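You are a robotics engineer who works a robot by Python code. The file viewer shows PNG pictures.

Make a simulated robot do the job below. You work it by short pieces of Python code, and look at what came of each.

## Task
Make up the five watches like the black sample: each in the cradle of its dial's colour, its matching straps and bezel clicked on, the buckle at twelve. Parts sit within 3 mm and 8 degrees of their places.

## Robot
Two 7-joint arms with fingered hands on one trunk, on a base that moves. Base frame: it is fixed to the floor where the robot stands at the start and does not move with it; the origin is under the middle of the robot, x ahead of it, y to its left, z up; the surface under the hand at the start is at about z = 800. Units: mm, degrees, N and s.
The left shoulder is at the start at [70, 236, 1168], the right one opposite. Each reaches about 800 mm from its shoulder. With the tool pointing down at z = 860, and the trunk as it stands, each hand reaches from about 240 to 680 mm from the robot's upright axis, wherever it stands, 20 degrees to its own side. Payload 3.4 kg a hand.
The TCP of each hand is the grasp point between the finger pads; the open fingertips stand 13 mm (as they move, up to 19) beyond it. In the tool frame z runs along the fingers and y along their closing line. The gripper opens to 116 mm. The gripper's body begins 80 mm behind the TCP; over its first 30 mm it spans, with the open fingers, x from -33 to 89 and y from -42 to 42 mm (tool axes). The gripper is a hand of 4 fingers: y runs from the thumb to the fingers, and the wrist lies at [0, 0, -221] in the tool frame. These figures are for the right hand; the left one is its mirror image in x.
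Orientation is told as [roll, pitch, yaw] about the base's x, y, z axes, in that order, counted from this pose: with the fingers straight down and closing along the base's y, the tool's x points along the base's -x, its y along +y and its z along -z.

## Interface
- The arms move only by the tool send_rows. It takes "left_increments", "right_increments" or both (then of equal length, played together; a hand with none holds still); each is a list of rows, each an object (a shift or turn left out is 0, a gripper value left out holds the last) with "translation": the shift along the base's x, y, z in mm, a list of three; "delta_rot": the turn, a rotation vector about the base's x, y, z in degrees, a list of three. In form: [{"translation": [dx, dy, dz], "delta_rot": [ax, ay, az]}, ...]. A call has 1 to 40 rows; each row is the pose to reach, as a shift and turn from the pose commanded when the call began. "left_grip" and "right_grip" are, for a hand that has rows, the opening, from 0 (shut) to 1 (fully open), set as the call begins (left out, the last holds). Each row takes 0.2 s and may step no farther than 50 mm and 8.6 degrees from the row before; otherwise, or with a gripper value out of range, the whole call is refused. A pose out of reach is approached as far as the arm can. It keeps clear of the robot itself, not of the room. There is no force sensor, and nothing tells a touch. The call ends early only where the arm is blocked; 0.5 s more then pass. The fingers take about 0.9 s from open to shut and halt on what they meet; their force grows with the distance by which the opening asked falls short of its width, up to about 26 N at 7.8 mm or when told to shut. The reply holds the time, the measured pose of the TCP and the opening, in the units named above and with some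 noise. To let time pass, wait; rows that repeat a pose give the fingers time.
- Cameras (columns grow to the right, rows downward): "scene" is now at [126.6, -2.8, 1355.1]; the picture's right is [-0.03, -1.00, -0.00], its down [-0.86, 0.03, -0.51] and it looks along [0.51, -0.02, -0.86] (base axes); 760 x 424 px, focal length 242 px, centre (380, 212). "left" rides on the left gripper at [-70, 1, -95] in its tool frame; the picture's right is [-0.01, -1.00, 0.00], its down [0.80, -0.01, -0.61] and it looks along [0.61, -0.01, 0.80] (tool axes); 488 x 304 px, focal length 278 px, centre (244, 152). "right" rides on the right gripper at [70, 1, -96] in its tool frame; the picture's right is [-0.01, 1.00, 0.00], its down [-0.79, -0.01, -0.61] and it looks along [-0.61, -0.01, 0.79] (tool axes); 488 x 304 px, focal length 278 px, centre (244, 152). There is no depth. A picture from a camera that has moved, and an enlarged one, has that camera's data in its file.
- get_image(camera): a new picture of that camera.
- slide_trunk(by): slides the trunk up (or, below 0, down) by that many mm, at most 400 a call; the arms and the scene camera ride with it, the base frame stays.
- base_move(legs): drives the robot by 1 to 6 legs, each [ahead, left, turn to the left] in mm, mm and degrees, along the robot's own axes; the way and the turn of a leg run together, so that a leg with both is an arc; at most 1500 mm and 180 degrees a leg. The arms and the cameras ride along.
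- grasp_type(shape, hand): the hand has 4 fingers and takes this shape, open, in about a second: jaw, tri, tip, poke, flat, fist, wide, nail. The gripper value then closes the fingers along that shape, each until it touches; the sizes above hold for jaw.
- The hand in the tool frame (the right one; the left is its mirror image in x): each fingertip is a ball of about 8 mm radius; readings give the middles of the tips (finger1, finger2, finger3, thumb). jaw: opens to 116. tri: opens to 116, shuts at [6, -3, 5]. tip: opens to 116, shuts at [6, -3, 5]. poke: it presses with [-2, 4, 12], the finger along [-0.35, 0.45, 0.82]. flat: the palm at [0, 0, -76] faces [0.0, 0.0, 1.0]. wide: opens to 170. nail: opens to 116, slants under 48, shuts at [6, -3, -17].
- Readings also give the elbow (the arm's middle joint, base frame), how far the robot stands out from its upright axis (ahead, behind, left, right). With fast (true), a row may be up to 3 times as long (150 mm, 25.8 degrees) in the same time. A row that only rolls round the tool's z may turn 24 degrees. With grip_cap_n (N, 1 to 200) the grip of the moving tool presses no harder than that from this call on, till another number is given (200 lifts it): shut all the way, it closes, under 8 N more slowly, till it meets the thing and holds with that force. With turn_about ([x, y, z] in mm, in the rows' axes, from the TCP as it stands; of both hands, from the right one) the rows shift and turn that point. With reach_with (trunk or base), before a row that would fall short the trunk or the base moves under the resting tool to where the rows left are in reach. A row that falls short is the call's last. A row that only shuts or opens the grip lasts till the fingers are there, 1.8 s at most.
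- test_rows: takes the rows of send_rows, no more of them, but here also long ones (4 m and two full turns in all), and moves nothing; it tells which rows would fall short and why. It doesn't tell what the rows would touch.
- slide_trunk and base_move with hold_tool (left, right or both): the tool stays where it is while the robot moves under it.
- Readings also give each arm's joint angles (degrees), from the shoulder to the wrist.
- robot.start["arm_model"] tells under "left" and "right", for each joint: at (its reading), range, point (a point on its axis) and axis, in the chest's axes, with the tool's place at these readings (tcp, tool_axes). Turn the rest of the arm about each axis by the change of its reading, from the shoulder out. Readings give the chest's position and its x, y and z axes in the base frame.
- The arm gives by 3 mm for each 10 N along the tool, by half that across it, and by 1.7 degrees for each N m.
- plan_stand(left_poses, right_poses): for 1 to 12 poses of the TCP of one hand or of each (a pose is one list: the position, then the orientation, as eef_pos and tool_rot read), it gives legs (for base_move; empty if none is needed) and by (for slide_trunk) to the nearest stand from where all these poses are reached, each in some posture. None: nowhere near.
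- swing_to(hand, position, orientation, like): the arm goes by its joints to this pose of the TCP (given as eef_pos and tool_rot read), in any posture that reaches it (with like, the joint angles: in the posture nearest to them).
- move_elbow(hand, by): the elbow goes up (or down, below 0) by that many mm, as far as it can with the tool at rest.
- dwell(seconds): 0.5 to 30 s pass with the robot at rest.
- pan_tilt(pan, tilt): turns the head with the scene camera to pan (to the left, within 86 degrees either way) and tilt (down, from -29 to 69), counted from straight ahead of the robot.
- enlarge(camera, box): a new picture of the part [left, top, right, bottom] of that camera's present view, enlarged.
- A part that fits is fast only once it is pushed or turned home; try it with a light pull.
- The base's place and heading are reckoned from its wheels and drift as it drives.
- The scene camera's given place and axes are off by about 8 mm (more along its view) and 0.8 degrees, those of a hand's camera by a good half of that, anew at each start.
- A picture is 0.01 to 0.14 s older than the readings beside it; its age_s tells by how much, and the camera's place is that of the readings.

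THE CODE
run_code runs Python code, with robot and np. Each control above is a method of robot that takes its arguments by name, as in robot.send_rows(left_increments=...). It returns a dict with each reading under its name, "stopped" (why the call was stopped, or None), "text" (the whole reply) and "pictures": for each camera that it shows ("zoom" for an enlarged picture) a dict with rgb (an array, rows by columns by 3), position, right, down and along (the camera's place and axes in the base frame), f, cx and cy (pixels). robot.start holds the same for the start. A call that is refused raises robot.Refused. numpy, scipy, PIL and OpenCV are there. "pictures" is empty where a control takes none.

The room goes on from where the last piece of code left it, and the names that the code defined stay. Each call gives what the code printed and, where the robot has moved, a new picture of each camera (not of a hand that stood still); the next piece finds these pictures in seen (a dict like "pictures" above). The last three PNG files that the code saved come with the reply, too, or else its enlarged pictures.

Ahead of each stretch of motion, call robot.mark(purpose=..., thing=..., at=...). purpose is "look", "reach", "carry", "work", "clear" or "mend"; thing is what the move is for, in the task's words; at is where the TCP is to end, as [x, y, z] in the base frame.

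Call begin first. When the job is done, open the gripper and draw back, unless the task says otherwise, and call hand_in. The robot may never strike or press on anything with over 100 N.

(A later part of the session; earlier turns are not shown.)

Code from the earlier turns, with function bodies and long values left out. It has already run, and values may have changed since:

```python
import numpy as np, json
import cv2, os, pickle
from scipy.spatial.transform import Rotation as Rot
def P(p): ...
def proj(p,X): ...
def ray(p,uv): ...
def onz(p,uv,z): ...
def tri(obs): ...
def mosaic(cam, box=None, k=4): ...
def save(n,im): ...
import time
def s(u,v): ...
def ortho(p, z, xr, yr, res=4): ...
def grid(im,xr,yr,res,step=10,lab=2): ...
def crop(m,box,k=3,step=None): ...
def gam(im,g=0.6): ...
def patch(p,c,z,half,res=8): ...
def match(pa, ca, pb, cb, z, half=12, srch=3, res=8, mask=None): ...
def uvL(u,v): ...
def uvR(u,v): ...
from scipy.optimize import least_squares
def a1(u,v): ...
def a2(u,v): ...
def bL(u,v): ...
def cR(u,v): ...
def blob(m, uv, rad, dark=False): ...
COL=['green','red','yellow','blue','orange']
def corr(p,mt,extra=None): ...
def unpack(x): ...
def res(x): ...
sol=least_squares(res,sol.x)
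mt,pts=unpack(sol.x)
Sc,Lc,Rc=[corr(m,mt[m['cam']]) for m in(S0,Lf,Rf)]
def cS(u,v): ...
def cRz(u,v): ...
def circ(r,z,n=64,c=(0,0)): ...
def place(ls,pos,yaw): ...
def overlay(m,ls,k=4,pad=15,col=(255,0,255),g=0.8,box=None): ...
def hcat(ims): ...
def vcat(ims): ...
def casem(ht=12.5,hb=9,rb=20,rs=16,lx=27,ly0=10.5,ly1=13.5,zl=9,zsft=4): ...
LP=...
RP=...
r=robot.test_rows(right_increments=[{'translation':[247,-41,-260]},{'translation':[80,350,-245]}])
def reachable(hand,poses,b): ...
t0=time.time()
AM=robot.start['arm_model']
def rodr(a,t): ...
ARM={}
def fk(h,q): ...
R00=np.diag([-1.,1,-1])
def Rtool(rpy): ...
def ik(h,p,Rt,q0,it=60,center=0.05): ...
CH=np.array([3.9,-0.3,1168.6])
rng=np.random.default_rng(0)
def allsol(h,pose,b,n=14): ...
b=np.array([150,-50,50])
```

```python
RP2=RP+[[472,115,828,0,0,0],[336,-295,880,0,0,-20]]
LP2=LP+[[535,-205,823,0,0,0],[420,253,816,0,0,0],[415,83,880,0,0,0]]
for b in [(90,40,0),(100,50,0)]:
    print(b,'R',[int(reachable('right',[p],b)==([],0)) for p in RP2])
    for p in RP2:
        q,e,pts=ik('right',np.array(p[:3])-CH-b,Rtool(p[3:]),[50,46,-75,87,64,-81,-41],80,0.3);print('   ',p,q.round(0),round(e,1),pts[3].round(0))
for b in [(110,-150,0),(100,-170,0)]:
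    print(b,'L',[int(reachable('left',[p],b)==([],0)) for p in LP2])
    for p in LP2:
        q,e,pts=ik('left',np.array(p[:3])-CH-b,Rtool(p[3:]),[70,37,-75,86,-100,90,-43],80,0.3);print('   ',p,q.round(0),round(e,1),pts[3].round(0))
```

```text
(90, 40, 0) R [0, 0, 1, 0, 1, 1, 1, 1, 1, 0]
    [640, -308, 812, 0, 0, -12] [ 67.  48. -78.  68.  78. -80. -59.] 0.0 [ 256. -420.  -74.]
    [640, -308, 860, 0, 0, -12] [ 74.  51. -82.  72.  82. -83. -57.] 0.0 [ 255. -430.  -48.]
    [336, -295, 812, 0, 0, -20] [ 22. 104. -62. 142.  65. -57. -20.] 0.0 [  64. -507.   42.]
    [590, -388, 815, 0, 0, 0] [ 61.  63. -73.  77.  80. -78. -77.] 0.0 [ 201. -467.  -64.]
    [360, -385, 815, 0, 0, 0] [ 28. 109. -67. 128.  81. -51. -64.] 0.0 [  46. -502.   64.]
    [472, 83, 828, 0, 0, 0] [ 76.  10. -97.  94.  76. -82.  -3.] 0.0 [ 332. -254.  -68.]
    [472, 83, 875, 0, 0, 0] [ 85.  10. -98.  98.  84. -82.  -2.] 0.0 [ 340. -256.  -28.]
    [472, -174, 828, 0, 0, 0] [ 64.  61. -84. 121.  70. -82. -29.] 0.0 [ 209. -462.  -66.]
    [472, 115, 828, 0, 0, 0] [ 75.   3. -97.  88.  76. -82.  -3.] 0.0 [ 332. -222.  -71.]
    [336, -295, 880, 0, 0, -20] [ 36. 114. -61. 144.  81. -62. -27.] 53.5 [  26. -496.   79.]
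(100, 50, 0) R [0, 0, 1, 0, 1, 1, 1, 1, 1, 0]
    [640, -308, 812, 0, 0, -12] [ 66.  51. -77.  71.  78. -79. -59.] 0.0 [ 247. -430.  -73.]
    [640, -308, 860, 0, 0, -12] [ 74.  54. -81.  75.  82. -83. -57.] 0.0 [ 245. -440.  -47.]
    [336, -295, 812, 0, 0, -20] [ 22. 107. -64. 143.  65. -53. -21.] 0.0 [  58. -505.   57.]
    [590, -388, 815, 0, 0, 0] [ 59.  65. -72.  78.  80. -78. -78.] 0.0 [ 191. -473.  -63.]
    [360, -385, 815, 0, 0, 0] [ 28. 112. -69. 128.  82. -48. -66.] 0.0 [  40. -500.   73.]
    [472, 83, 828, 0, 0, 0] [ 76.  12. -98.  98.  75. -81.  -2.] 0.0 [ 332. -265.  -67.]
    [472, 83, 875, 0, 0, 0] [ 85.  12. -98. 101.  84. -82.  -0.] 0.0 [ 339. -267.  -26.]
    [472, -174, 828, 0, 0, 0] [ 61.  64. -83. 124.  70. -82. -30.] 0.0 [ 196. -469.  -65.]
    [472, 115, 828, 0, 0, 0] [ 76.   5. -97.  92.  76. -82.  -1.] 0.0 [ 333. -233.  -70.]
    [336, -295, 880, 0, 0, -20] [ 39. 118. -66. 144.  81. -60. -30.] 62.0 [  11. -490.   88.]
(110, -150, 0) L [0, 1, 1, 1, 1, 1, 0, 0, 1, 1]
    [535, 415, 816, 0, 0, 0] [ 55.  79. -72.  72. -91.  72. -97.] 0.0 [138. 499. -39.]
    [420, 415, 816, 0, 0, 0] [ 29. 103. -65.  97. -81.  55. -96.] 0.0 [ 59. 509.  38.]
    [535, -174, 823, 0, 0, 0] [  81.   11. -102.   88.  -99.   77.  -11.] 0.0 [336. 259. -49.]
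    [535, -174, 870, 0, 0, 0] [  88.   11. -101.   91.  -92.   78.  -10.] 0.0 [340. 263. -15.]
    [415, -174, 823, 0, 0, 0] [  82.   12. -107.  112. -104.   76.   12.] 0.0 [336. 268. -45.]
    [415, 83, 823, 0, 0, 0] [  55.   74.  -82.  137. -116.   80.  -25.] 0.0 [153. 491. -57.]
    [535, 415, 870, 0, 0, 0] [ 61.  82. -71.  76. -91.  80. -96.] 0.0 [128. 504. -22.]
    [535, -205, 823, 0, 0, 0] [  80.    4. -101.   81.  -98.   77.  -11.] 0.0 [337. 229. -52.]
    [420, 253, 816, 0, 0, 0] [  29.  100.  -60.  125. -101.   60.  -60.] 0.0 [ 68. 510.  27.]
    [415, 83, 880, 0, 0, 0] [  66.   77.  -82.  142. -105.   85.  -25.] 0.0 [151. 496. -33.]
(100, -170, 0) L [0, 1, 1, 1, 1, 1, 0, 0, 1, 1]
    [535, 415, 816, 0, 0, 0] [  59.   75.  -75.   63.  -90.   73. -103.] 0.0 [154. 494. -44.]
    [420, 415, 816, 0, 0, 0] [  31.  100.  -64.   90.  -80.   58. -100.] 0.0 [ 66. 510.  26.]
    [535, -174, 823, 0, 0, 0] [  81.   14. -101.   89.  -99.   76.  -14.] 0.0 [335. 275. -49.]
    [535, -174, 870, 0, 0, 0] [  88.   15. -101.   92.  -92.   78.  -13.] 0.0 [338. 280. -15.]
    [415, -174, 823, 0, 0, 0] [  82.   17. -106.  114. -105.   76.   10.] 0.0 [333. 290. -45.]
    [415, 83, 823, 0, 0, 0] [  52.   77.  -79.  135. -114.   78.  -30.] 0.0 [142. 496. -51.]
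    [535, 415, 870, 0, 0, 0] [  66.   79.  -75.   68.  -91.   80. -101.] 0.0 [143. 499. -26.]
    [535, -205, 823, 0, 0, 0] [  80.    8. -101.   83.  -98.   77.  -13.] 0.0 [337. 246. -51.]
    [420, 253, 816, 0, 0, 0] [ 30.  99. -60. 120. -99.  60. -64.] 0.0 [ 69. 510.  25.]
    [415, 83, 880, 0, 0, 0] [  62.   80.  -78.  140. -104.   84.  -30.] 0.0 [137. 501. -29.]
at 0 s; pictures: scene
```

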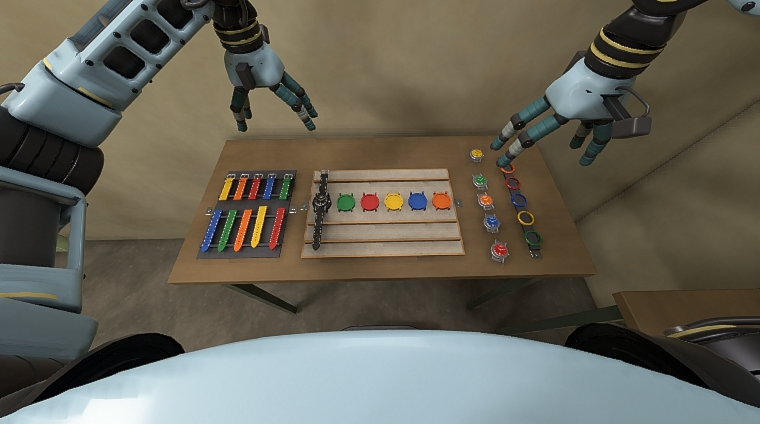

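```python
def tst(h,plist,b):
    cur=np.array(robot.start[h+'_eef_pos'])
    rows=[{'translation':list(map(float,np.array(p[:3])-b-cur)),'delta_rot':[0,0,float(p[5])]} for p in plist]
    return robot.test_rows(**{h+'_increments':rows})['text']
b=np.array([110,-150,0])
print(tst('left',[[535,415,870,0,0,0],[535,415,816,0,0,0],[535,415,870,0,0,0],[535,-174,870,0,0,0],[535,-174,823,0,0,0],[535,-174,870,0,0,0],[420,253,870,0,0,0],[420,253,816,0,0,0],[420,253,870,0,0,0],[415,83,870,0,0,0],[415,83,823,0,0,0],[415,-174,823,0,0,0]],b))
b=np.array([120,-125,0])
print(tst('left',[[535,415,870,0,0,0],[535,415,816,0,0,0],[535,415,870,0,0,0],[535,-174,870,0,0,0],[535,-174,823,0,0,0],[535,-174,870,0,0,0],[420,253,870,0,0,0],[420,253,816,0,0,0],[420,253,870,0,0,0],[415,83,870,0,0,0],[415,83,823,0,0,0],[415,-174,823,0,0,0]],b))
b=np.array([90,30,0])
print(tst('right',[[640,-308,812,0,0,-12]],b))
print(tst('right',[[590,-388,815,0,0,0]],b))
print(robot.plan_stand(right_poses=[[550,-338,812,0,0,-12]])['text'])
```

```text
every row is in reach
left fingertips at the last pose, as now bent (base frame): [[323.0, 42.0, 818.0], [285.0, 42.0, 818.0], [285.0, -90.0, 818.0], [323.0, -90.0, 818.0]]
every row is in reach
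left fingertips at the last pose, as now bent (base frame): [[313.0, 17.0, 818.0], [275.0, 17.0, 818.0], [275.0, -115.0, 818.0], [313.0, -115.0, 818.0]]
right hand would fall short: row 1 (row 1: joint 1, 2 at its end (1 is at the shoulder); short by 24.0 mm and 1.0 degrees; another posture of the arm reaches the last pose; with reach_with the robot looks for a place from which the rows are in reach)
right fingertips at the last pose, as now bent (base frame): [[544.0, -270.0, 807.0], [581.0, -278.0, 807.0], [554.0, -407.0, 807.0], [516.0, -399.0, 807.0]]
every row is in reach
right fingertips at the last pose, as now bent (base frame): [[480.0, -352.0, 810.0], [518.0, -352.0, 810.0], [518.0, -484.0, 810.0], [480.0, -484.0, 810.0]]
legs: [[75.0, 0.0, 0.0]]
by: 0.0
at 0 s; pictures: scene
```

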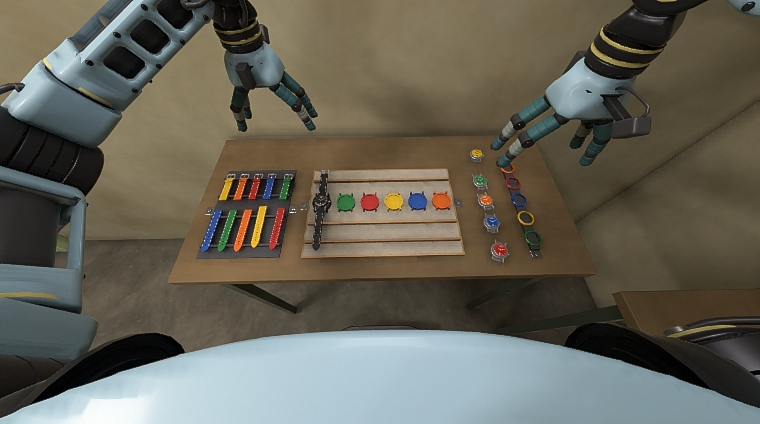

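```python
robot.mark(purpose='reach',thing='red watch case',at=[336,-295,885])
r=robot.base_move(legs=[[70,20,0]]);print(r['text'])
g=robot.get_image(camera='right');print(g.keys());print(g['text'])
for i in range(3):
    g=robot.get_image(camera='right');print(g['pictures']['right']['position'],g['pictures']['right']['along'],g.get('right_eef_pos'),g.get('t'))
```

```text
t: 1.8
left_eef_pos: [591.4, 210.8, 1039.2]
left_tool_rot: [0.0, 0.0, 0.1]
left_width: 116.0
left_shape: jaw
left_fingertips: [[-18.4, 66.0, 4.9], [19.6, 65.7, 5.4], [18.7, -65.7, 5.2], [-19.1, -66.1, 5.2]]
left_joint angles: [85.3, 37.4, -66.8, 86.1, -95.5, 110.0, -43.0]
left_elbow: [373.7, 402.1, 1159.4]
right_eef_pos: [462.1, -246.9, 1073.3]
right_tool_rot: [0.2, 0.0, 0.1]
right_width: 115.6
right_shape: jaw
right_fingertips: [[19.6, 65.8, 5.3], [-19.0, 66.2, 4.6], [-18.4, -65.5, 4.2], [19.0, -65.8, 5.6]]
right_joint angles: [-20.4, 123.7, 34.3, 118.6, 122.2, -83.3, -47.5]
right_elbow: [217.1, -434.7, 1316.4]
trunk travel left (down, up): [-675.0, 265.0]
robot x, y, heading: [73.5, 19.7, 0.0]
stands out: [617.0, 263.0, 456.0, 533.0]
chest position: [72.2, 18.2, 1169.7]
chest axes: [[1.0, 0.0006, -0.0016], [-0.0006, 1.0, 0.0005], [0.0016, -0.0005, 1.0]]
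head pan, tilt: [-1.8, 59.1]
dict_keys(['stopped', 'text', 'taken', 'pictures'])
taken
[ 391.5 -247.4 1169.7] [ 0.6067 -0.0054 -0.7949] None None
[ 391.5 -247.4 1169.7] [ 0.6067 -0.0054 -0.7949] None None
[ 391.5 -247.4 1169.7] [ 0.6067 -0.0054 -0.7949] None None
at 2 s; pictures: scene, right, left
```

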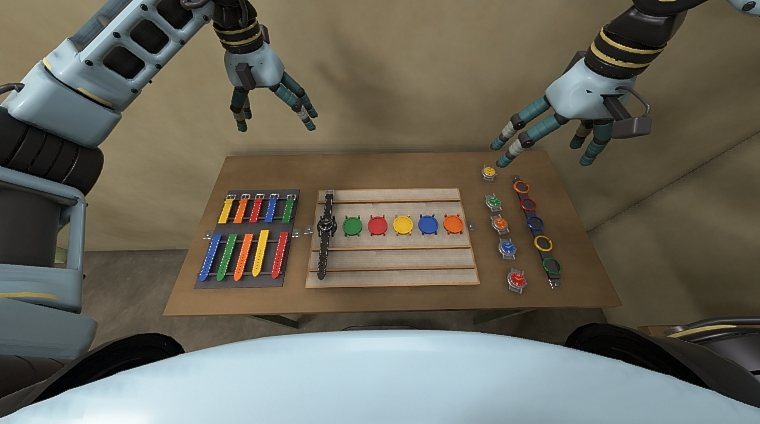

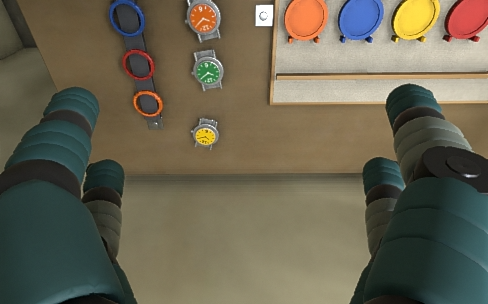

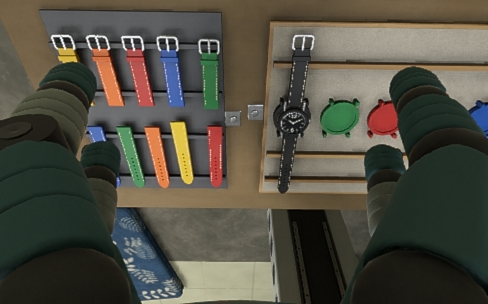

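```python
PICS={}
def shot(cam,box,k,name,stand):
    m=mosaic(cam,box,k);m.update(cam=cam,id=name,stand=stand);PICS[name]=m;return m
S1=shot('scene',[185,160,575,300],6,'S1',1)
R1=shot('right',[100,0,488,160],4,'R1',1)
L1=shot('left',[30,10,420,200],5,'L1',1)
# dial template from the blue dial
def plane(p,pos,Rm,xr,yr,res):
    xs=np.arange(xr[1],xr[0],-1/res)-0.5/res;ys=np.arange(yr[1],yr[0],-1/res)-0.5/res
    Y,X=np.meshgrid(ys,xs);W=np.stack([X,Y,0*X],-1)@Rm.T+pos
    uv=proj(p,W).astype(np.float32)-0.5
    return cv2.remap(p['rgb'],uv[...,0],uv[...,1],cv2.INTER_CUBIC)
def RZ(a): return Rot.from_euler('z',a,degrees=True).as_matrix()
from scipy import ndimage as ndi
def blobs(im,res,half,inv=False):
    g=im.min(2).astype(float) if not inv else -im.max(2).astype(float)
    yy,xx=np.mgrid[:g.shape[0],:g.shape[1]];X=half-(yy+.5)/res;Y=half-(xx+.5)/res
    ins=X**2+Y**2<14.7**2
    lo=np.median(g[ins]);hi=np.percentile(g[ins],97);w=np.clip((g-lo)/(hi-lo),0,1)*ins
    lb,n=ndi.label(w>0.5);out=[]
    for i in range(1,n+1):
        mk=lb==i
        if mk.sum()>res*res*0.5: out.append((X[mk].mean(),Y[mk].mean(),mk.sum()/res**2))
    return np.array(out),w
for c,yw in(('blue',-4),('orange',13)):
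    im=plane(Rc,pts[('dial',c)],RZ(yw),(-17,17),(-17,17),16)
    bl,w=blobs(im,16,17)
    for x,y,a in bl: print(c,round(np.hypot(x,y),2),round(np.degrees(np.arctan2(-y,x))%360,1),round(a,1))
    save('a.png' if c=='blue' else 'b.png',im)
save('c.png',L1['rgb'])
```

```text
Traceback (most recent call last):
  File "code17", line 26, in <module>
    im=plane(Rc,pts[('dial',c)],RZ(yw),(-17,17),(-17,17),16)
                ~~~^^^^^^^^^^^^
IndexError: only integers, slices (`:`), ellipsis (`...`), numpy.newaxis (`None`) and integer or boolean arrays are valid indices
at 2 s; pictures: 319_zoom.png, 320_zoom.png, 321_zoom.png
```

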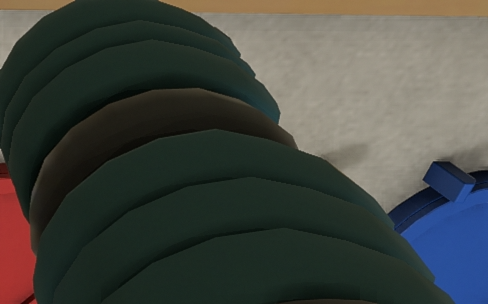

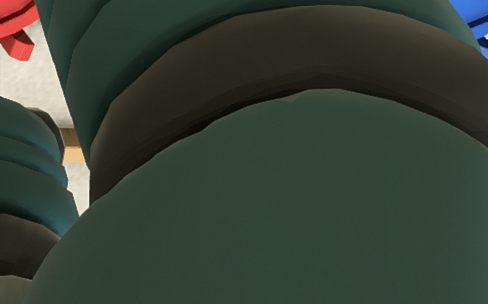

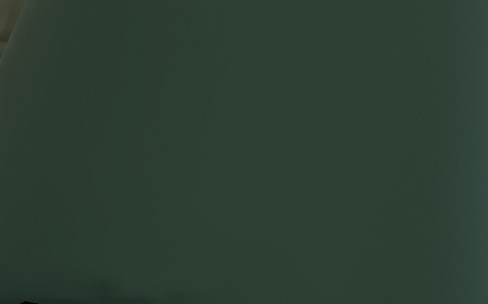

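```python
MT0,PTS0=unpack(sol.x)
for c,yw in(('blue',-4),('orange',13)):
    im=plane(Rc,PTS0[('dial',c)],RZ(yw),(-17,17),(-17,17),16)
    bl,w=blobs(im,16,17)
    for x,y,a in bl: print(c,round(x,2),round(y,2),round(np.hypot(x,y),2),round(np.degrees(np.arctan2(-y,x))%360,1),round(a,1))
    save('a.png' if c=='blue' else 'b.png',im)
save('c.png',L1['rgb'])
```

```text
blue 9.81 1.75 9.97 349.9 7.3
blue 9.89 -2.12 10.11 12.1 9.0
blue 10.58 6.0 12.16 330.5 2.4
blue 10.33 -6.43 12.17 31.9 2.3
blue 6.21 10.59 12.28 300.4 2.3
blue 5.69 -10.88 12.28 62.4 2.2
blue 1.75 -1.19 2.12 34.3 21.3
blue 0.0 12.4 12.4 270.0 2.5
blue -0.57 -12.42 12.43 92.6 2.2
blue -6.21 10.85 12.5 240.2 2.3
blue -6.73 -10.61 12.57 122.4 2.3
blue -10.89 0.33 10.89 181.7 11.9
blue -10.84 6.4 12.59 210.6 2.3
blue -11.1 -6.03 12.63 151.5 2.3
orange 10.38 1.87 10.54 349.8 7.7
orange 10.45 -1.97 10.63 10.7 9.3
orange 11.17 6.13 12.74 331.2 2.4
orange 10.93 -6.29 12.61 29.9 2.4
orange 6.81 10.68 12.66 302.5 2.4
orange 6.27 -10.71 12.41 59.7 2.4
orange 2.36 -1.09 2.6 24.7 21.9
orange 0.62 12.51 12.52 272.8 2.6
orange 0.05 -12.28 12.28 89.8 2.4
orange -5.58 10.96 12.3 243.0 2.4
orange -6.1 -10.47 12.12 120.2 2.4
orange -10.26 0.44 10.27 182.5 12.2
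orange -10.2 6.51 12.1 212.6 2.4
orange -10.48 -5.92 12.04 150.6 2.3
at 2 s; pictures: a.png, b.png, c.png
```

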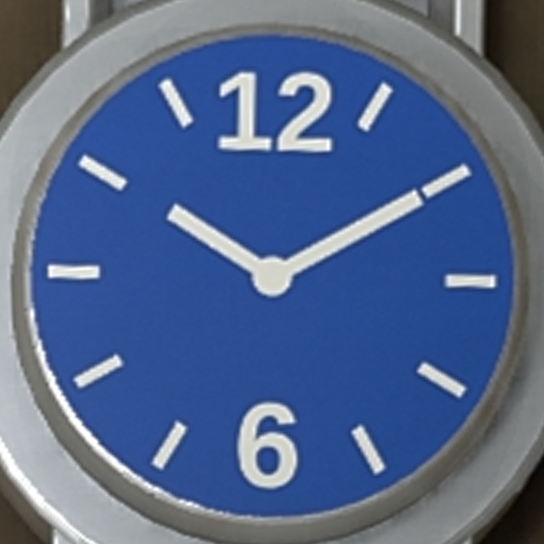

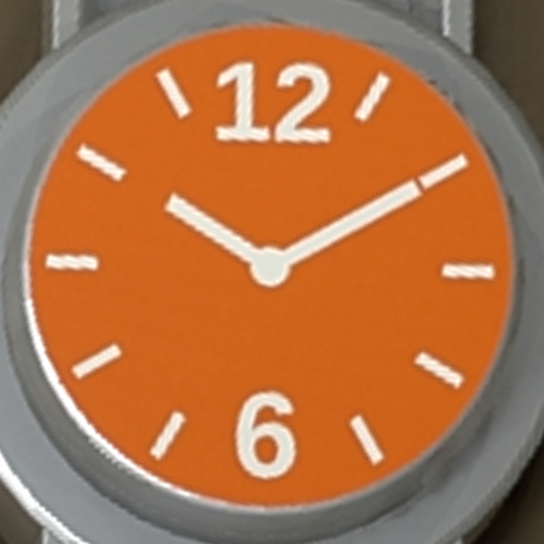

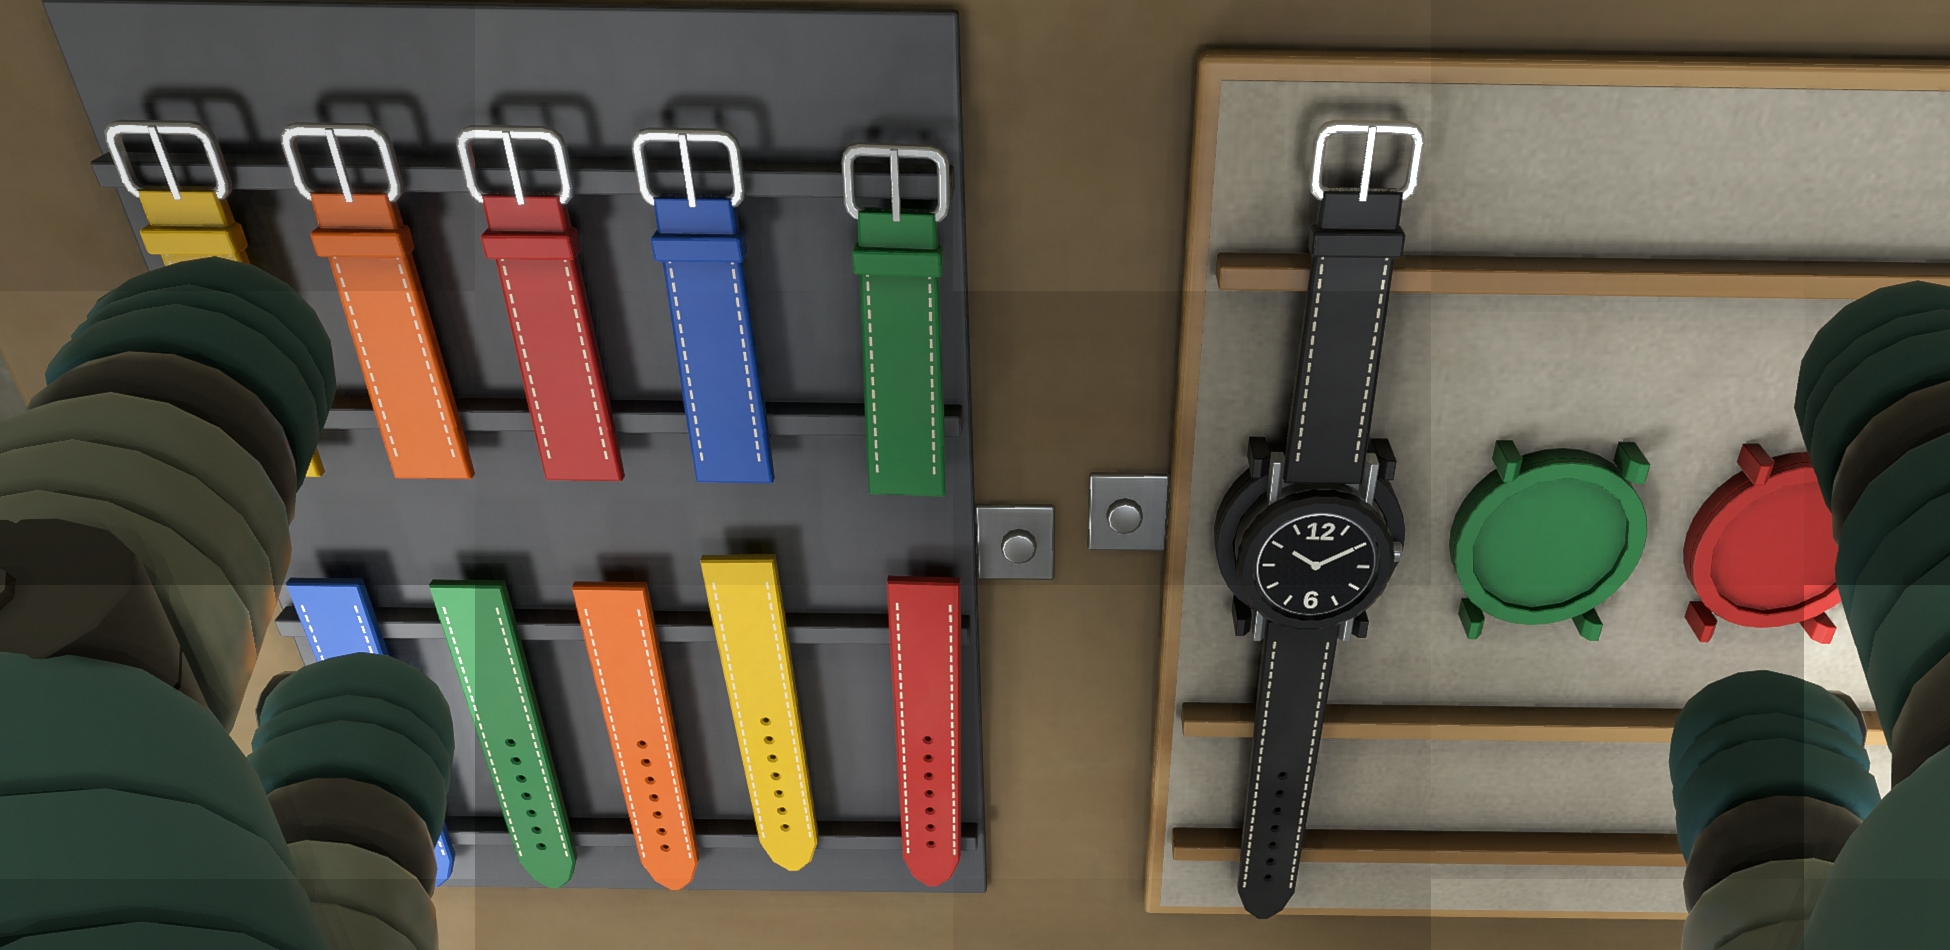

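```python
RT=12.37
TA=np.radians([30,60,90,120,150,210,240,270,300,330])
TICK=np.stack([RT*np.cos(TA),-RT*np.sin(TA),0*TA],1)
def pose_of(v): # x,y,z,rx,ry,rz(deg; yaw last)
    return np.array(v[:3],float),Rot.from_euler('xyz',v[3:6],degrees=True).as_matrix()
DIALT=None
def dial_w(p,pos,Rm,half,res):
    im=plane(p,pos,Rm,(-half,half),(-half,half),res).astype(np.float32)
    n=im.shape[0];yy,xx=np.mgrid[:n,:n];X=half-(yy+.5)/res;Y=half-(xx+.5)/res
    return im,X,Y
def make_dial_template():
    global DIALT
    im,X,Y=dial_w(Rc,PTS0[('dial','blue')]+[-0.27,0,0],RZ(-5.3),15,5)
    g=im.min(2);g=np.clip((g-np.median(g))/150,0,1)*(X**2+Y**2<14.4**2)
    DIALT=cv2.GaussianBlur(g.astype(np.float32),(0,0),1.5)
make_dial_template()
def dial_coarse(p,pos,yaws,dark=False,srch=8):
    best=None;n=DIALT.shape[0];mk=np.zeros((n,n),np.float32);cv2.circle(mk,(n//2,n//2),int(14.4*5),1,-1)
    for yw in yaws:
        im,X,Y=dial_w(p,pos,RZ(yw),15+srch,5)
        g=-im[...,0] if dark else im.min(2)
        r=np.nan_to_num(cv2.matchTemplate(cv2.GaussianBlur(g,(0,0),1.5),DIALT,cv2.TM_CCOEFF_NORMED,mask=mk),posinf=0,neginf=0)
        i,j=np.unravel_index(r.argmax(),r.shape)
        if best is None or r[i,j]>best[0]: best=(r[i,j],pos+RZ(yw)@[srch-i/5,srch-j/5,0],yw)
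    return best
def dial_ticks(p,pos,Rm,dark=False):
    # image places of the tick centroids
    res=12;im,X,Y=dial_w(p,pos,Rm,16,res)
    g=-im[...,0] if dark else im.min(2)
    out=[]
    for i,t in enumerate(TICK):
        c=t[:2].copy();e=t[:2]/RT;ok=True
        for it in range(3):
            a=(X-c[0])*e[0]+(Y-c[1])*e[1];b=-(X-c[0])*e[1]+(Y-c[1])*e[0]
            win=(abs(a)<(1.78 if i==1 else 2.05))&(abs(b)<1.2)
            lo=np.percentile(g[win],25);hi=np.percentile(g[win],93)
            if hi-lo<35: ok=False;break
            w=np.clip((g-lo)/(hi-lo)-0.25,0,0.5)*win*2
            c=np.array([(w*X).sum(),(w*Y).sum()])/w.sum()
        if ok:
            ar=w.sum()/res**2;sa=np.sqrt((w*a*a).sum()/w.sum());sb=np.sqrt((w*b*b).sum()/w.sum())
            if 1.6<ar<3.6 and 0.78<sa<1.05 and sb<0.45 and np.linalg.norm(c-t[:2])<1.0: out.append((i,proj(p,Rm@[c[0],c[1],0]+pos)))
    return out
def fit_dial(p,pos,yaws,dark=False,free='xyw',srch=8,verbose=False):
    sc_,pos,yw=dial_coarse(p,np.array(pos,float),yaws,dark,srch)
    v=np.r_[pos,0,0,yw];idx={'xyw':[0,1,5],'xyzw':[0,1,2,5],'all':[0,1,2,3,4,5]}[free]
    for it in range(3):
        ob=dial_ticks(p,*pose_of(v),dark)
        if len(ob)<4: return v,ob,sc_,9
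        ii=[o[0] for o in ob];uv=np.array([o[1] for o in ob])
        def f(z):
            w=v.copy();w[idx]=z;ps,Rm=pose_of(w);return (proj(p,TICK[ii]@Rm.T+ps)-uv).ravel()
        so=least_squares(f,v[idx],loss='soft_l1',f_scale=0.7);v[idx]=so.x
    return v,ob,sc_,np.sqrt(np.mean(so.fun**2))
HUE={'green':135,'red':0,'yellow':47,'blue':221,'orange':19}
def iscol(rgb,c):
    h=cv2.cvtColor((rgb/255.).astype(np.float32),cv2.COLOR_RGB2HSV)
    dh=abs((h[...,0]-HUE[c]+180)%360-180)
    return (dh<{'green':19,'red':13,'yellow':12,'blue':18,'orange':13}[c])&(h[...,1]>{'green':.33,'red':.45,'yellow':.6,'blue':.42,'orange':.6}[c])&(h[...,2]>0.06)
def isfelt(rgb):
    h=cv2.cvtColor((rgb/255.).astype(np.float32),cv2.COLOR_RGB2HSV);return (h[...,1]<0.36)&(h[...,2]>0.27)&((h[...,0]<75)|(h[...,1]<0.1))
def edge_search(p,uv,nr,w,fin,fout,run=4):
    t=np.arange(-w-run-4,w+run+4.01,0.5)
    q=(uv[:,None,:]+t[None,:,None]*nr[:,None,:]).astype(np.float32)-0.5
    pr=cv2.remap(p['rgb'],q[...,0],q[...,1],cv2.INTER_LINEAR).astype(np.float32)
    I=fin(pr);O=fout(pr);out=np.full(len(uv),np.nan);k=int(2*run)
    for i in range(len(uv)):
        cand=[j for j in np.nonzero(I[i,:-1]&~I[i,1:])[0] if j>=k+4 and j<len(t)-k-5 and I[i,j-k:j-1].all() and O[i,j+4:j+k+3].all()]
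        if not cand: continue
        j=min(cand,key=lambda j:abs(t[j]))
        a=pr[i,j-k:j-k+3].mean(0);b=pr[i,j+k-1:j+k+2].mean(0);d=b-a
        if d@d<300: continue
        s_=np.clip((pr[i,j-k+2:j+k]-a)@d/(d@d),0,1)
        out[i]=t[j+k-1]+0.25-0.5*s_.sum()
    return out
def silhouette(p,pieces,step=8,margin=4):
    # sample points on the outline of a union of convex pieces: (piece,i,j,uv,normal)
    Hs=[];UV=[]
    for V in pieces:
        uv=proj(p,V);h=cv2.convexHull(uv.astype(np.float32),returnPoints=False).ravel();Hs.append(h);UV.append(uv)
    out=[]
    for k,(uv,h) in enumerate(zip(UV,Hs)):
        cen=uv[h].mean(0)
        for i,j in zip(h,np.roll(h,-1)):
            d=uv[j]-uv[i];L=np.linalg.norm(d)
            if L<2.5: continue
            n=np.array([d[1],-d[0]])/L
            if n@(uv[i]-cen)<0:n=-n
            m=max(1,int(L/step))
            for s_ in (np.arange(m)+.5)/m:
                q=uv[i]+s_*d
                if all(k2==k or cv2.pointPolygonTest(UV[k2][Hs[k2]].astype(np.float32),(float(q[0]),float(q[1])),True)<-margin for k2 in range(len(UV))): out.append((k,i,j,q,n))
    return out
def sil_obs(p,pieces,w,fin,fout,step=8,run=3):
    S=silhouette(p,pieces,step);Hh,Ww=p['rgb'].shape[:2]
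    S=[s_ for s_ in S if 8<s_[3][0]<Ww-8 and 8<s_[3][1]<Hh-8]
    if not S: return np.zeros((0,2),int),np.zeros((0,2))
    uv=np.array([s_[3] for s_ in S]);nr=np.array([s_[4] for s_ in S]);t=edge_search(p,uv,nr,w,fin,fout,run)
    off=np.cumsum([0]+[len(V) for V in pieces]);ok=~np.isnan(t)
    ij=np.array([(off[s_[0]]+s_[1],off[s_[0]]+s_[2]) for s_ in S])
    return ij[ok],(uv+t[:,None]*nr)[ok]
def sil_res(p,V,ij,uv):
    q=proj(p,V);a=q[ij[:,0]];d=q[ij[:,1]]-a
    return ((uv-a)[:,0]*d[:,1]-(uv-a)[:,1]*d[:,0])/np.linalg.norm(d,axis=1)
CD=np.array([25.0,9.0,12.2,21.0,27.0,14.0,18.0]) # ro, rim z, post z, post x0,x1,y0,y1 (z over the felt)
def cradle(d):
    ro,zr,zp,x0,x1,y0,y1=d
    pcs=[np.vstack([circ(ro,0,48)[:-1],circ(ro,zr,48)[:-1]])]
    for sx in(1,-1):
        for sy in(1,-1): pcs.append(np.array([[sx*x,sy*y,z] for x in(x0,x1) for y,z in((y0,0),(y1,0),(y1,zp),(y0+1.5,zp),(y0,zp-1.5))]))
    return pcs
TRAY=np.array([471.6,-45.65,806.2,-0.23,64.15])
def cpos(c,T=None):
    T=TRAY if T is None else T
    i=(['black']+COL).index(c)-3
    return T[:3]+RZ(T[3])@[0,-i*T[4],0]
ims=[]
for m,c in((Sc,'red'),(Lc,'green'),(Rc,'blue')):
    pcs=place(cradle(CD),cpos(c),TRAY[3]);ij,uv=sil_obs(m,pcs,8,lambda x:iscol(x,c),isfelt)
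    r_=sil_res(m,np.vstack(pcs),ij,uv);print(c,len(uv),r_.mean().round(2),r_.std().round(2))
    ls=[circ(CD[0],CD[1]),circ(20.7,CD[1])]+[np.vstack([v[:5],v[:1],v[5:],v[5:6]]) for v in cradle(CD)[1:]]
    ims.append(overlay(m,place(ls,cpos(c),TRAY[3]),5 if m is Sc else 2.2))
save('a.png',hcat(ims))
for c,g in(('red',(336,-295)),('blue',(405,-294)),('orange',(471,-295)),('green',(537,-295)),('yellow',(639,-308))):
    for m in(Sc,Rc,corr(S1,MT0['scene']),corr(R1,MT0['right'])):
        try:
            v,ob,sc_,e=fit_dial(m,[*g,810.3],range(-30,31,4),c=='yellow');print(c,m['id'],v[[0,1,5]].round(2),len(ob),round(sc_,2),round(e,2))
        except Exception as ex: print(c,m['id'],'x')
```

```text
red 52 -0.34 0.79
green 38 -1.01 1.45
blue 58 -0.8 1.26
red S0 [ 328.54 -293.91  -23.37] 10 0.92 0.09
red Rf [ 346.93 -292.07  -30.  ] 0 0.0 9
red S1 [ 327.28 -293.79  -23.34] 10 0.73 0.07
red R1 [ 346.93 -292.07  -30.  ] 0 0.0 9
blue S0 [ 404.78 -294.38   -5.22] 10 0.98 0.11
blue Rf [ 404.75 -294.35   -5.26] 10 0.98 0.17
blue S1 [ 403.59 -294.24   -5.2 ] 10 0.98 0.1
blue R1 [ 415.93 -291.07  -30.  ] 0 0.0 9
orange S0 [ 470.98 -294.61   11.75] 10 0.89 0.08
orange Rf [ 471.12 -294.6    11.76] 10 0.9 0.14
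orange S1 [ 469.86 -294.5    11.78] 10 0.9 0.11
orange R1 [ 468.24 -295.64   11.8 ] 10 0.89 0.13
green S0 [ 537.2  -294.86    7.78] 10 0.9 0.08
green Rf [ 537.29 -294.84    7.77] 10 0.89 0.13
green S1 [ 536.12 -294.71    7.79] 10 0.89 0.07
green R1 [ 534.65 -295.8     7.84] 10 0.89 0.11
yellow S0 [ 639.42 -308.23  -14.99] 10 0.94 0.15
yellow Rf [ 639.25 -308.24  -15.01] 10 0.93 0.15
yellow S1 [ 638.44 -308.08  -15.04] 10 0.93 0.1
yellow R1 [ 636.95 -309.12  -14.94] 10 0.94 0.07
at 2 s; pictures: a.png
```

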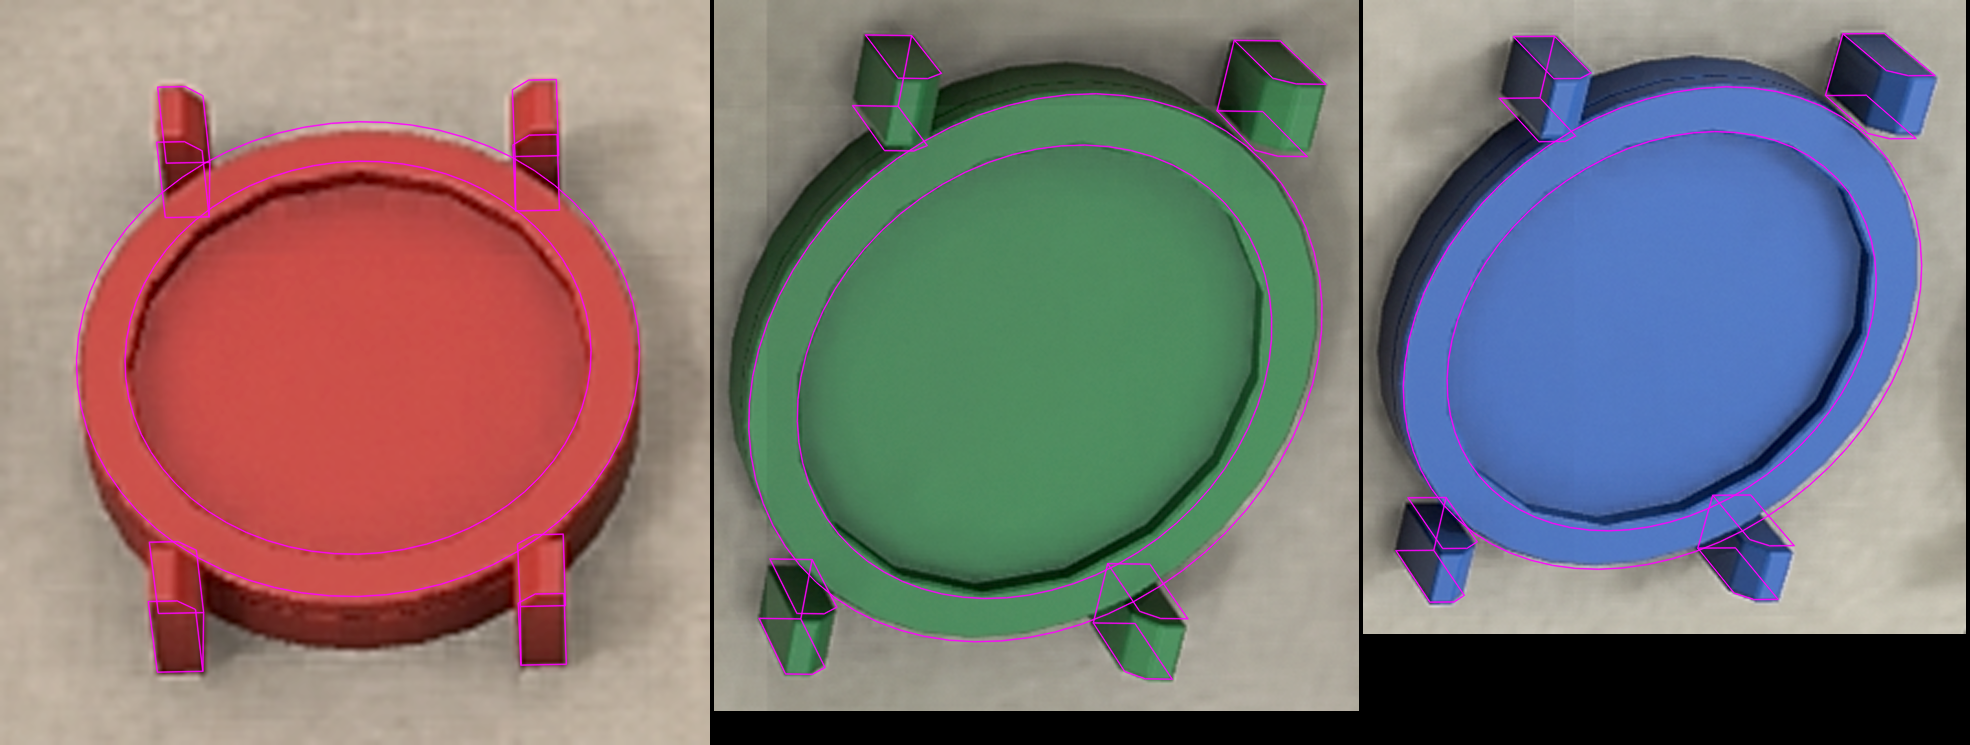

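```python
b=np.array([69,19,1])
for p in ([328,-294,880,0,0,-23],[328,-294,803,0,0,-23]):
    seen_=[]
    for i in range(60):
        A=ARM['right'];q0=rng.uniform([-40,0,-140,100,0,-110,-80],[140,130,40,140,140,-30,30])
        q,e,pt_=ik('right',np.array(p[:3])-CH-b,Rtool(p[3:]),q0,50,0.0)
        if e<1 and q[5]<0 and not any(abs(q-o[0]).max()<10 for o in seen_): seen_.append((q,pt_[3]))
    print(p)
    for q,el in sorted(seen_,key=lambda o:o[1][2]): print('  ',q.round(0),el.round(0))
```

```text
[328, -294, 880, 0, 0, -23]
[328, -294, 803, 0, 0, -23]
   [ -29.   16.   15.  141.   23. -114.  -64.] [ -34. -317. -242.]
   [ -33.   32.   13.  141.   35. -106.  -50.] [ -35. -385. -207.]
   [ -36.   43.   12.  141.   42. -100.  -41.] [ -27. -426. -175.]
   [-40.  55.  12. 141.  49. -91. -33.] [ -10. -463. -133.]
   [-51.  72.  18. 141.  56. -78. -23.] [  26. -499.  -68.]
   [ 111.   99. -147.  141.   59.  -71.  -18.] [  51. -508.  -32.]
   [  98.   97. -134.  141.   60.  -69.  -17.] [  58. -510.  -21.]
   [  79.   95. -116.  141.   60.  -67.  -16.] [  65. -510.  -12.]
   [  62.   95. -100.  141.   61.  -65.  -15.] [  69. -511.   -6.]
   [ 38.  95. -77. 141.  61. -64. -14.] [  75. -511.    1.]
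   [ 19.  96. -57. 141.  62. -62. -13.] [  81. -510.    8.]
   [  8.  97. -47. 141.  62. -61. -12.] [  85. -510.   14.]
   [-10. 100. -30. 141.  63. -58. -10.] [  97. -508.   28.]
   [-20. 104. -21. 141.  64. -54.  -8.] [ 112. -503.   45.]
   [-35. 123. -13. 141.  65. -38.   3.] [ 171. -469.  103.]
at 2 s; pictures: none, as the robot has not moved
```

```python
b=np.array([69,19,71])
for p in ([328,-294,865,0,0,-23],[640,-308,812,0,0,-15],[472,83,830,0,0,0]):
    seen_=[]
    for i in range(40):
        A=ARM['right'];q0=rng.uniform([-40,0,-140,60,0,-110,-80],[140,130,40,140,140,-30,30])
        q,e,pt_=ik('right',np.array(p[:3])-CH-b,Rtool(p[3:]),q0,50,0.0)
        if e<1 and q[5]<0 and not any(abs(q-o[0]).max()<14 for o in seen_): seen_.append((q,pt_[3]))
    print(p)
    for q,el in sorted(seen_,key=lambda o:o[1][2]): print('  ',q.round(0),el.round(0))
# mirror test with the left arm (its posture is the natural one), shifted to stand for a trunk 70 higher
st=r
def tst2(h,plist,cur):
    rows=[{'translation':list(map(float,np.array(p[:3])-cur)),'delta_rot':[0,0,float(p[5])]} for p in plist]
    return robot.test_rows(**{h+'_increments':rows})['text']
mir=lambda p:[p[0],38-p[1],p[2]-70,0,0,-p[5]]
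print(tst2('left',[mir(p) for p in([328,-294,870,0,0,-23],[328,-294,812,0,0,-23],[328,-294,860,0,0,-23],[472,19,860,0,0,0],[472,83,860,0,0,0],[472,83,826,0,0,0],[640,-308,860,0,0,-15],[640,-308,812,0,0,-15],[590,-390,812,0,0,0],[355,-390,860,0,0,0])],np.array(r['left_eef_pos'])))
```

```text
[328, -294, 865, 0, 0, -23]
   [ -30.   18.   14.  140.   24. -111.  -62.] [ -38. -325. -238.]
   [-37.  44.  11. 140.  42. -97. -41.] [ -26. -429. -171.]
   [-46.  68.  13. 140.  53. -81. -26.] [  16. -491.  -89.]
   [  96.   95. -135.  140.   59.  -67.  -16.] [  64. -510.  -20.]
   [  80.   94. -119.  140.   59.  -65.  -15.] [  69. -510.  -14.]
   [ 59.  94. -98. 140.  60. -64. -14.] [  74. -510.   -8.]
   [ 42.  94. -82. 140.  60. -63. -14.] [  77. -510.   -4.]
   [ 25.  94. -65. 140.  60. -62. -13.] [  81. -510.    0.]
   [  4.  95. -44. 140.  61. -61. -12.] [  87. -510.    8.]
   [-16.  99. -26. 140.  61. -57. -10.] [ 100. -508.   22.]
[640, -308, 812, 0, 0, -15]
   [ 43.  20. -20.  49.  28. -88. -74.] [ 264. -320. -171.]
   [ 49.  29. -45.  49.  50. -82. -66.] [ 269. -351. -146.]
   [ 59.  34. -71.  49.  70. -74. -62.] [ 279. -367. -115.]
   [ 68.  35. -91.  49.  85. -68. -60.] [ 289. -371.  -90.]
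   [  76.   34. -110.   49.  100.  -62.  -60.] [ 299. -367.  -67.]
   [  82.   31. -125.   49.  113.  -57.  -62.] [ 308. -358.  -49.]
[472, 83, 830, 0, 0, 0]
   [  29.   -8.  -52.   78.   19. -102.  -36.] [ 214. -175. -224.]
   [ 42.  -1. -68.  78.  38. -96. -24.] [ 257. -206. -196.]
   [ 53.   2. -82.  78.  53. -88. -17.] [ 290. -219. -160.]
   [  69.    2. -101.   78.   72.  -75.  -10.] [ 322. -217. -100.]
   [  85.   -4. -121.   78.   92.  -59.   -8.] [ 336. -192.  -35.]
every row is in reach
left fingertips at the last pose, as now bent (base frame): [[374.0, 495.0, 785.0], [336.0, 495.0, 785.0], [336.0, 363.0, 785.0], [374.0, 363.0, 785.0]]
at 2 s; pictures: scene
```

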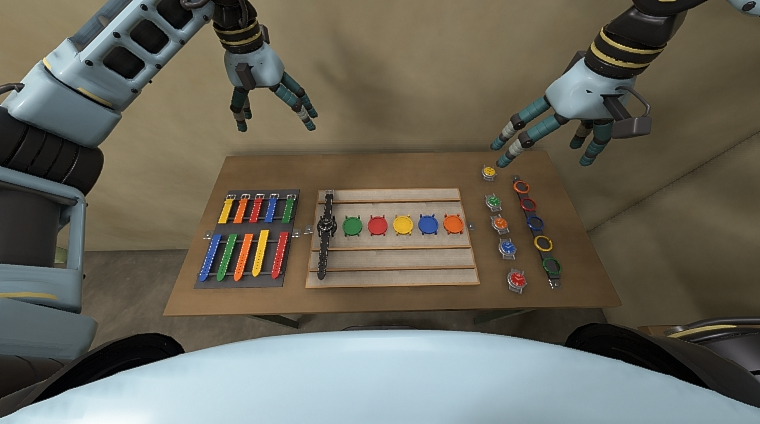

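```python
b=np.array([69,19,71])
tgt=[385,-294,900]
qg,e,pt_=ik('right',np.array(tgt)-CH-b,Rtool([0,0,0]),[55,80,-85,135,65,-72,-30],60,0.0)
print(qg.round(0),e,pt_[3].round(0))
q0=np.array(r['right_joint angles'])
pathz=[(fk('right',q0+(qg-q0)*s_)[0]+CH+b).round(0) for s_ in np.linspace(0,1,9)];print(pathz)
if e<1 and min(p[2] for p in pathz)>870:
    robot.mark(purpose='reach',thing='red watch case',at=[328.5,-294,812])
    r=robot.slide_trunk(by=70);print(r['right_eef_pos'],r['chest position'])
    r=robot.swing_to(hand='right',position=tgt,orientation=[0,0,0],like=[float(x) for x in qg]);print(r['text'])
```

```text
[ 57.  88. -83. 133.  71. -72. -42.] 6.002358961903496e-13 [ 101. -508.  -17.]
[array([ 459., -248., 1146.]), array([ 457., -302., 1124.]), array([ 447., -342., 1095.]), array([ 434., -367., 1061.]), array([ 421., -374., 1024.]), array([ 410., -367.,  987.]), array([ 401., -348.,  953.]), array([ 393., -322.,  924.]), array([ 385., -294.,  900.])]
[462.5, -248.3, 1142.4] [71.7, 19.4, 1237.6]
t: 6.7
left_eef_pos: [593.1, 211.3, 1109.1]
left_tool_rot: [0.0, 0.1, 0.1]
left_width: 116.0
left_shape: jaw
left_fingertips: [[-18.4, 66.0, 4.9], [19.6, 65.7, 5.4], [18.7, -65.7, 5.2], [-19.1, -66.1, 5.2]]
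left_joint angles: [83.9, 37.2, -65.8, 86.3, -96.6, 110.0, -43.2]
left_elbow: [373.3, 402.7, 1228.7]
right_eef_pos: [384.6, -294.2, 900.5]
right_tool_rot: [0.2, 0.2, -0.1]
right_width: 115.6
right_shape: jaw
right_fingertips: [[19.6, 65.8, 5.3], [-19.0, 66.2, 4.6], [-18.4, -65.5, 4.2], [19.0, -65.8, 5.6]]
right_joint angles: [27.3, 88.0, -53.6, 133.4, 70.1, -72.5, -42.1]
right_elbow: [171.0, -490.6, 1226.8]
trunk travel left (down, up): [-745.0, 195.0]
robot x, y, heading: [73.4, 19.7, 0.0]
stands out: [618.0, 263.0, 455.0, 575.0]
chest position: [73.0, 18.5, 1244.9]
chest axes: [[1.0, 0.0006, -0.0024], [-0.0006, 1.0, 0.0006], [0.0024, -0.0006, 1.0]]
head pan, tilt: [-1.8, 59.1]
at 7 s; pictures: scene, right, left
```

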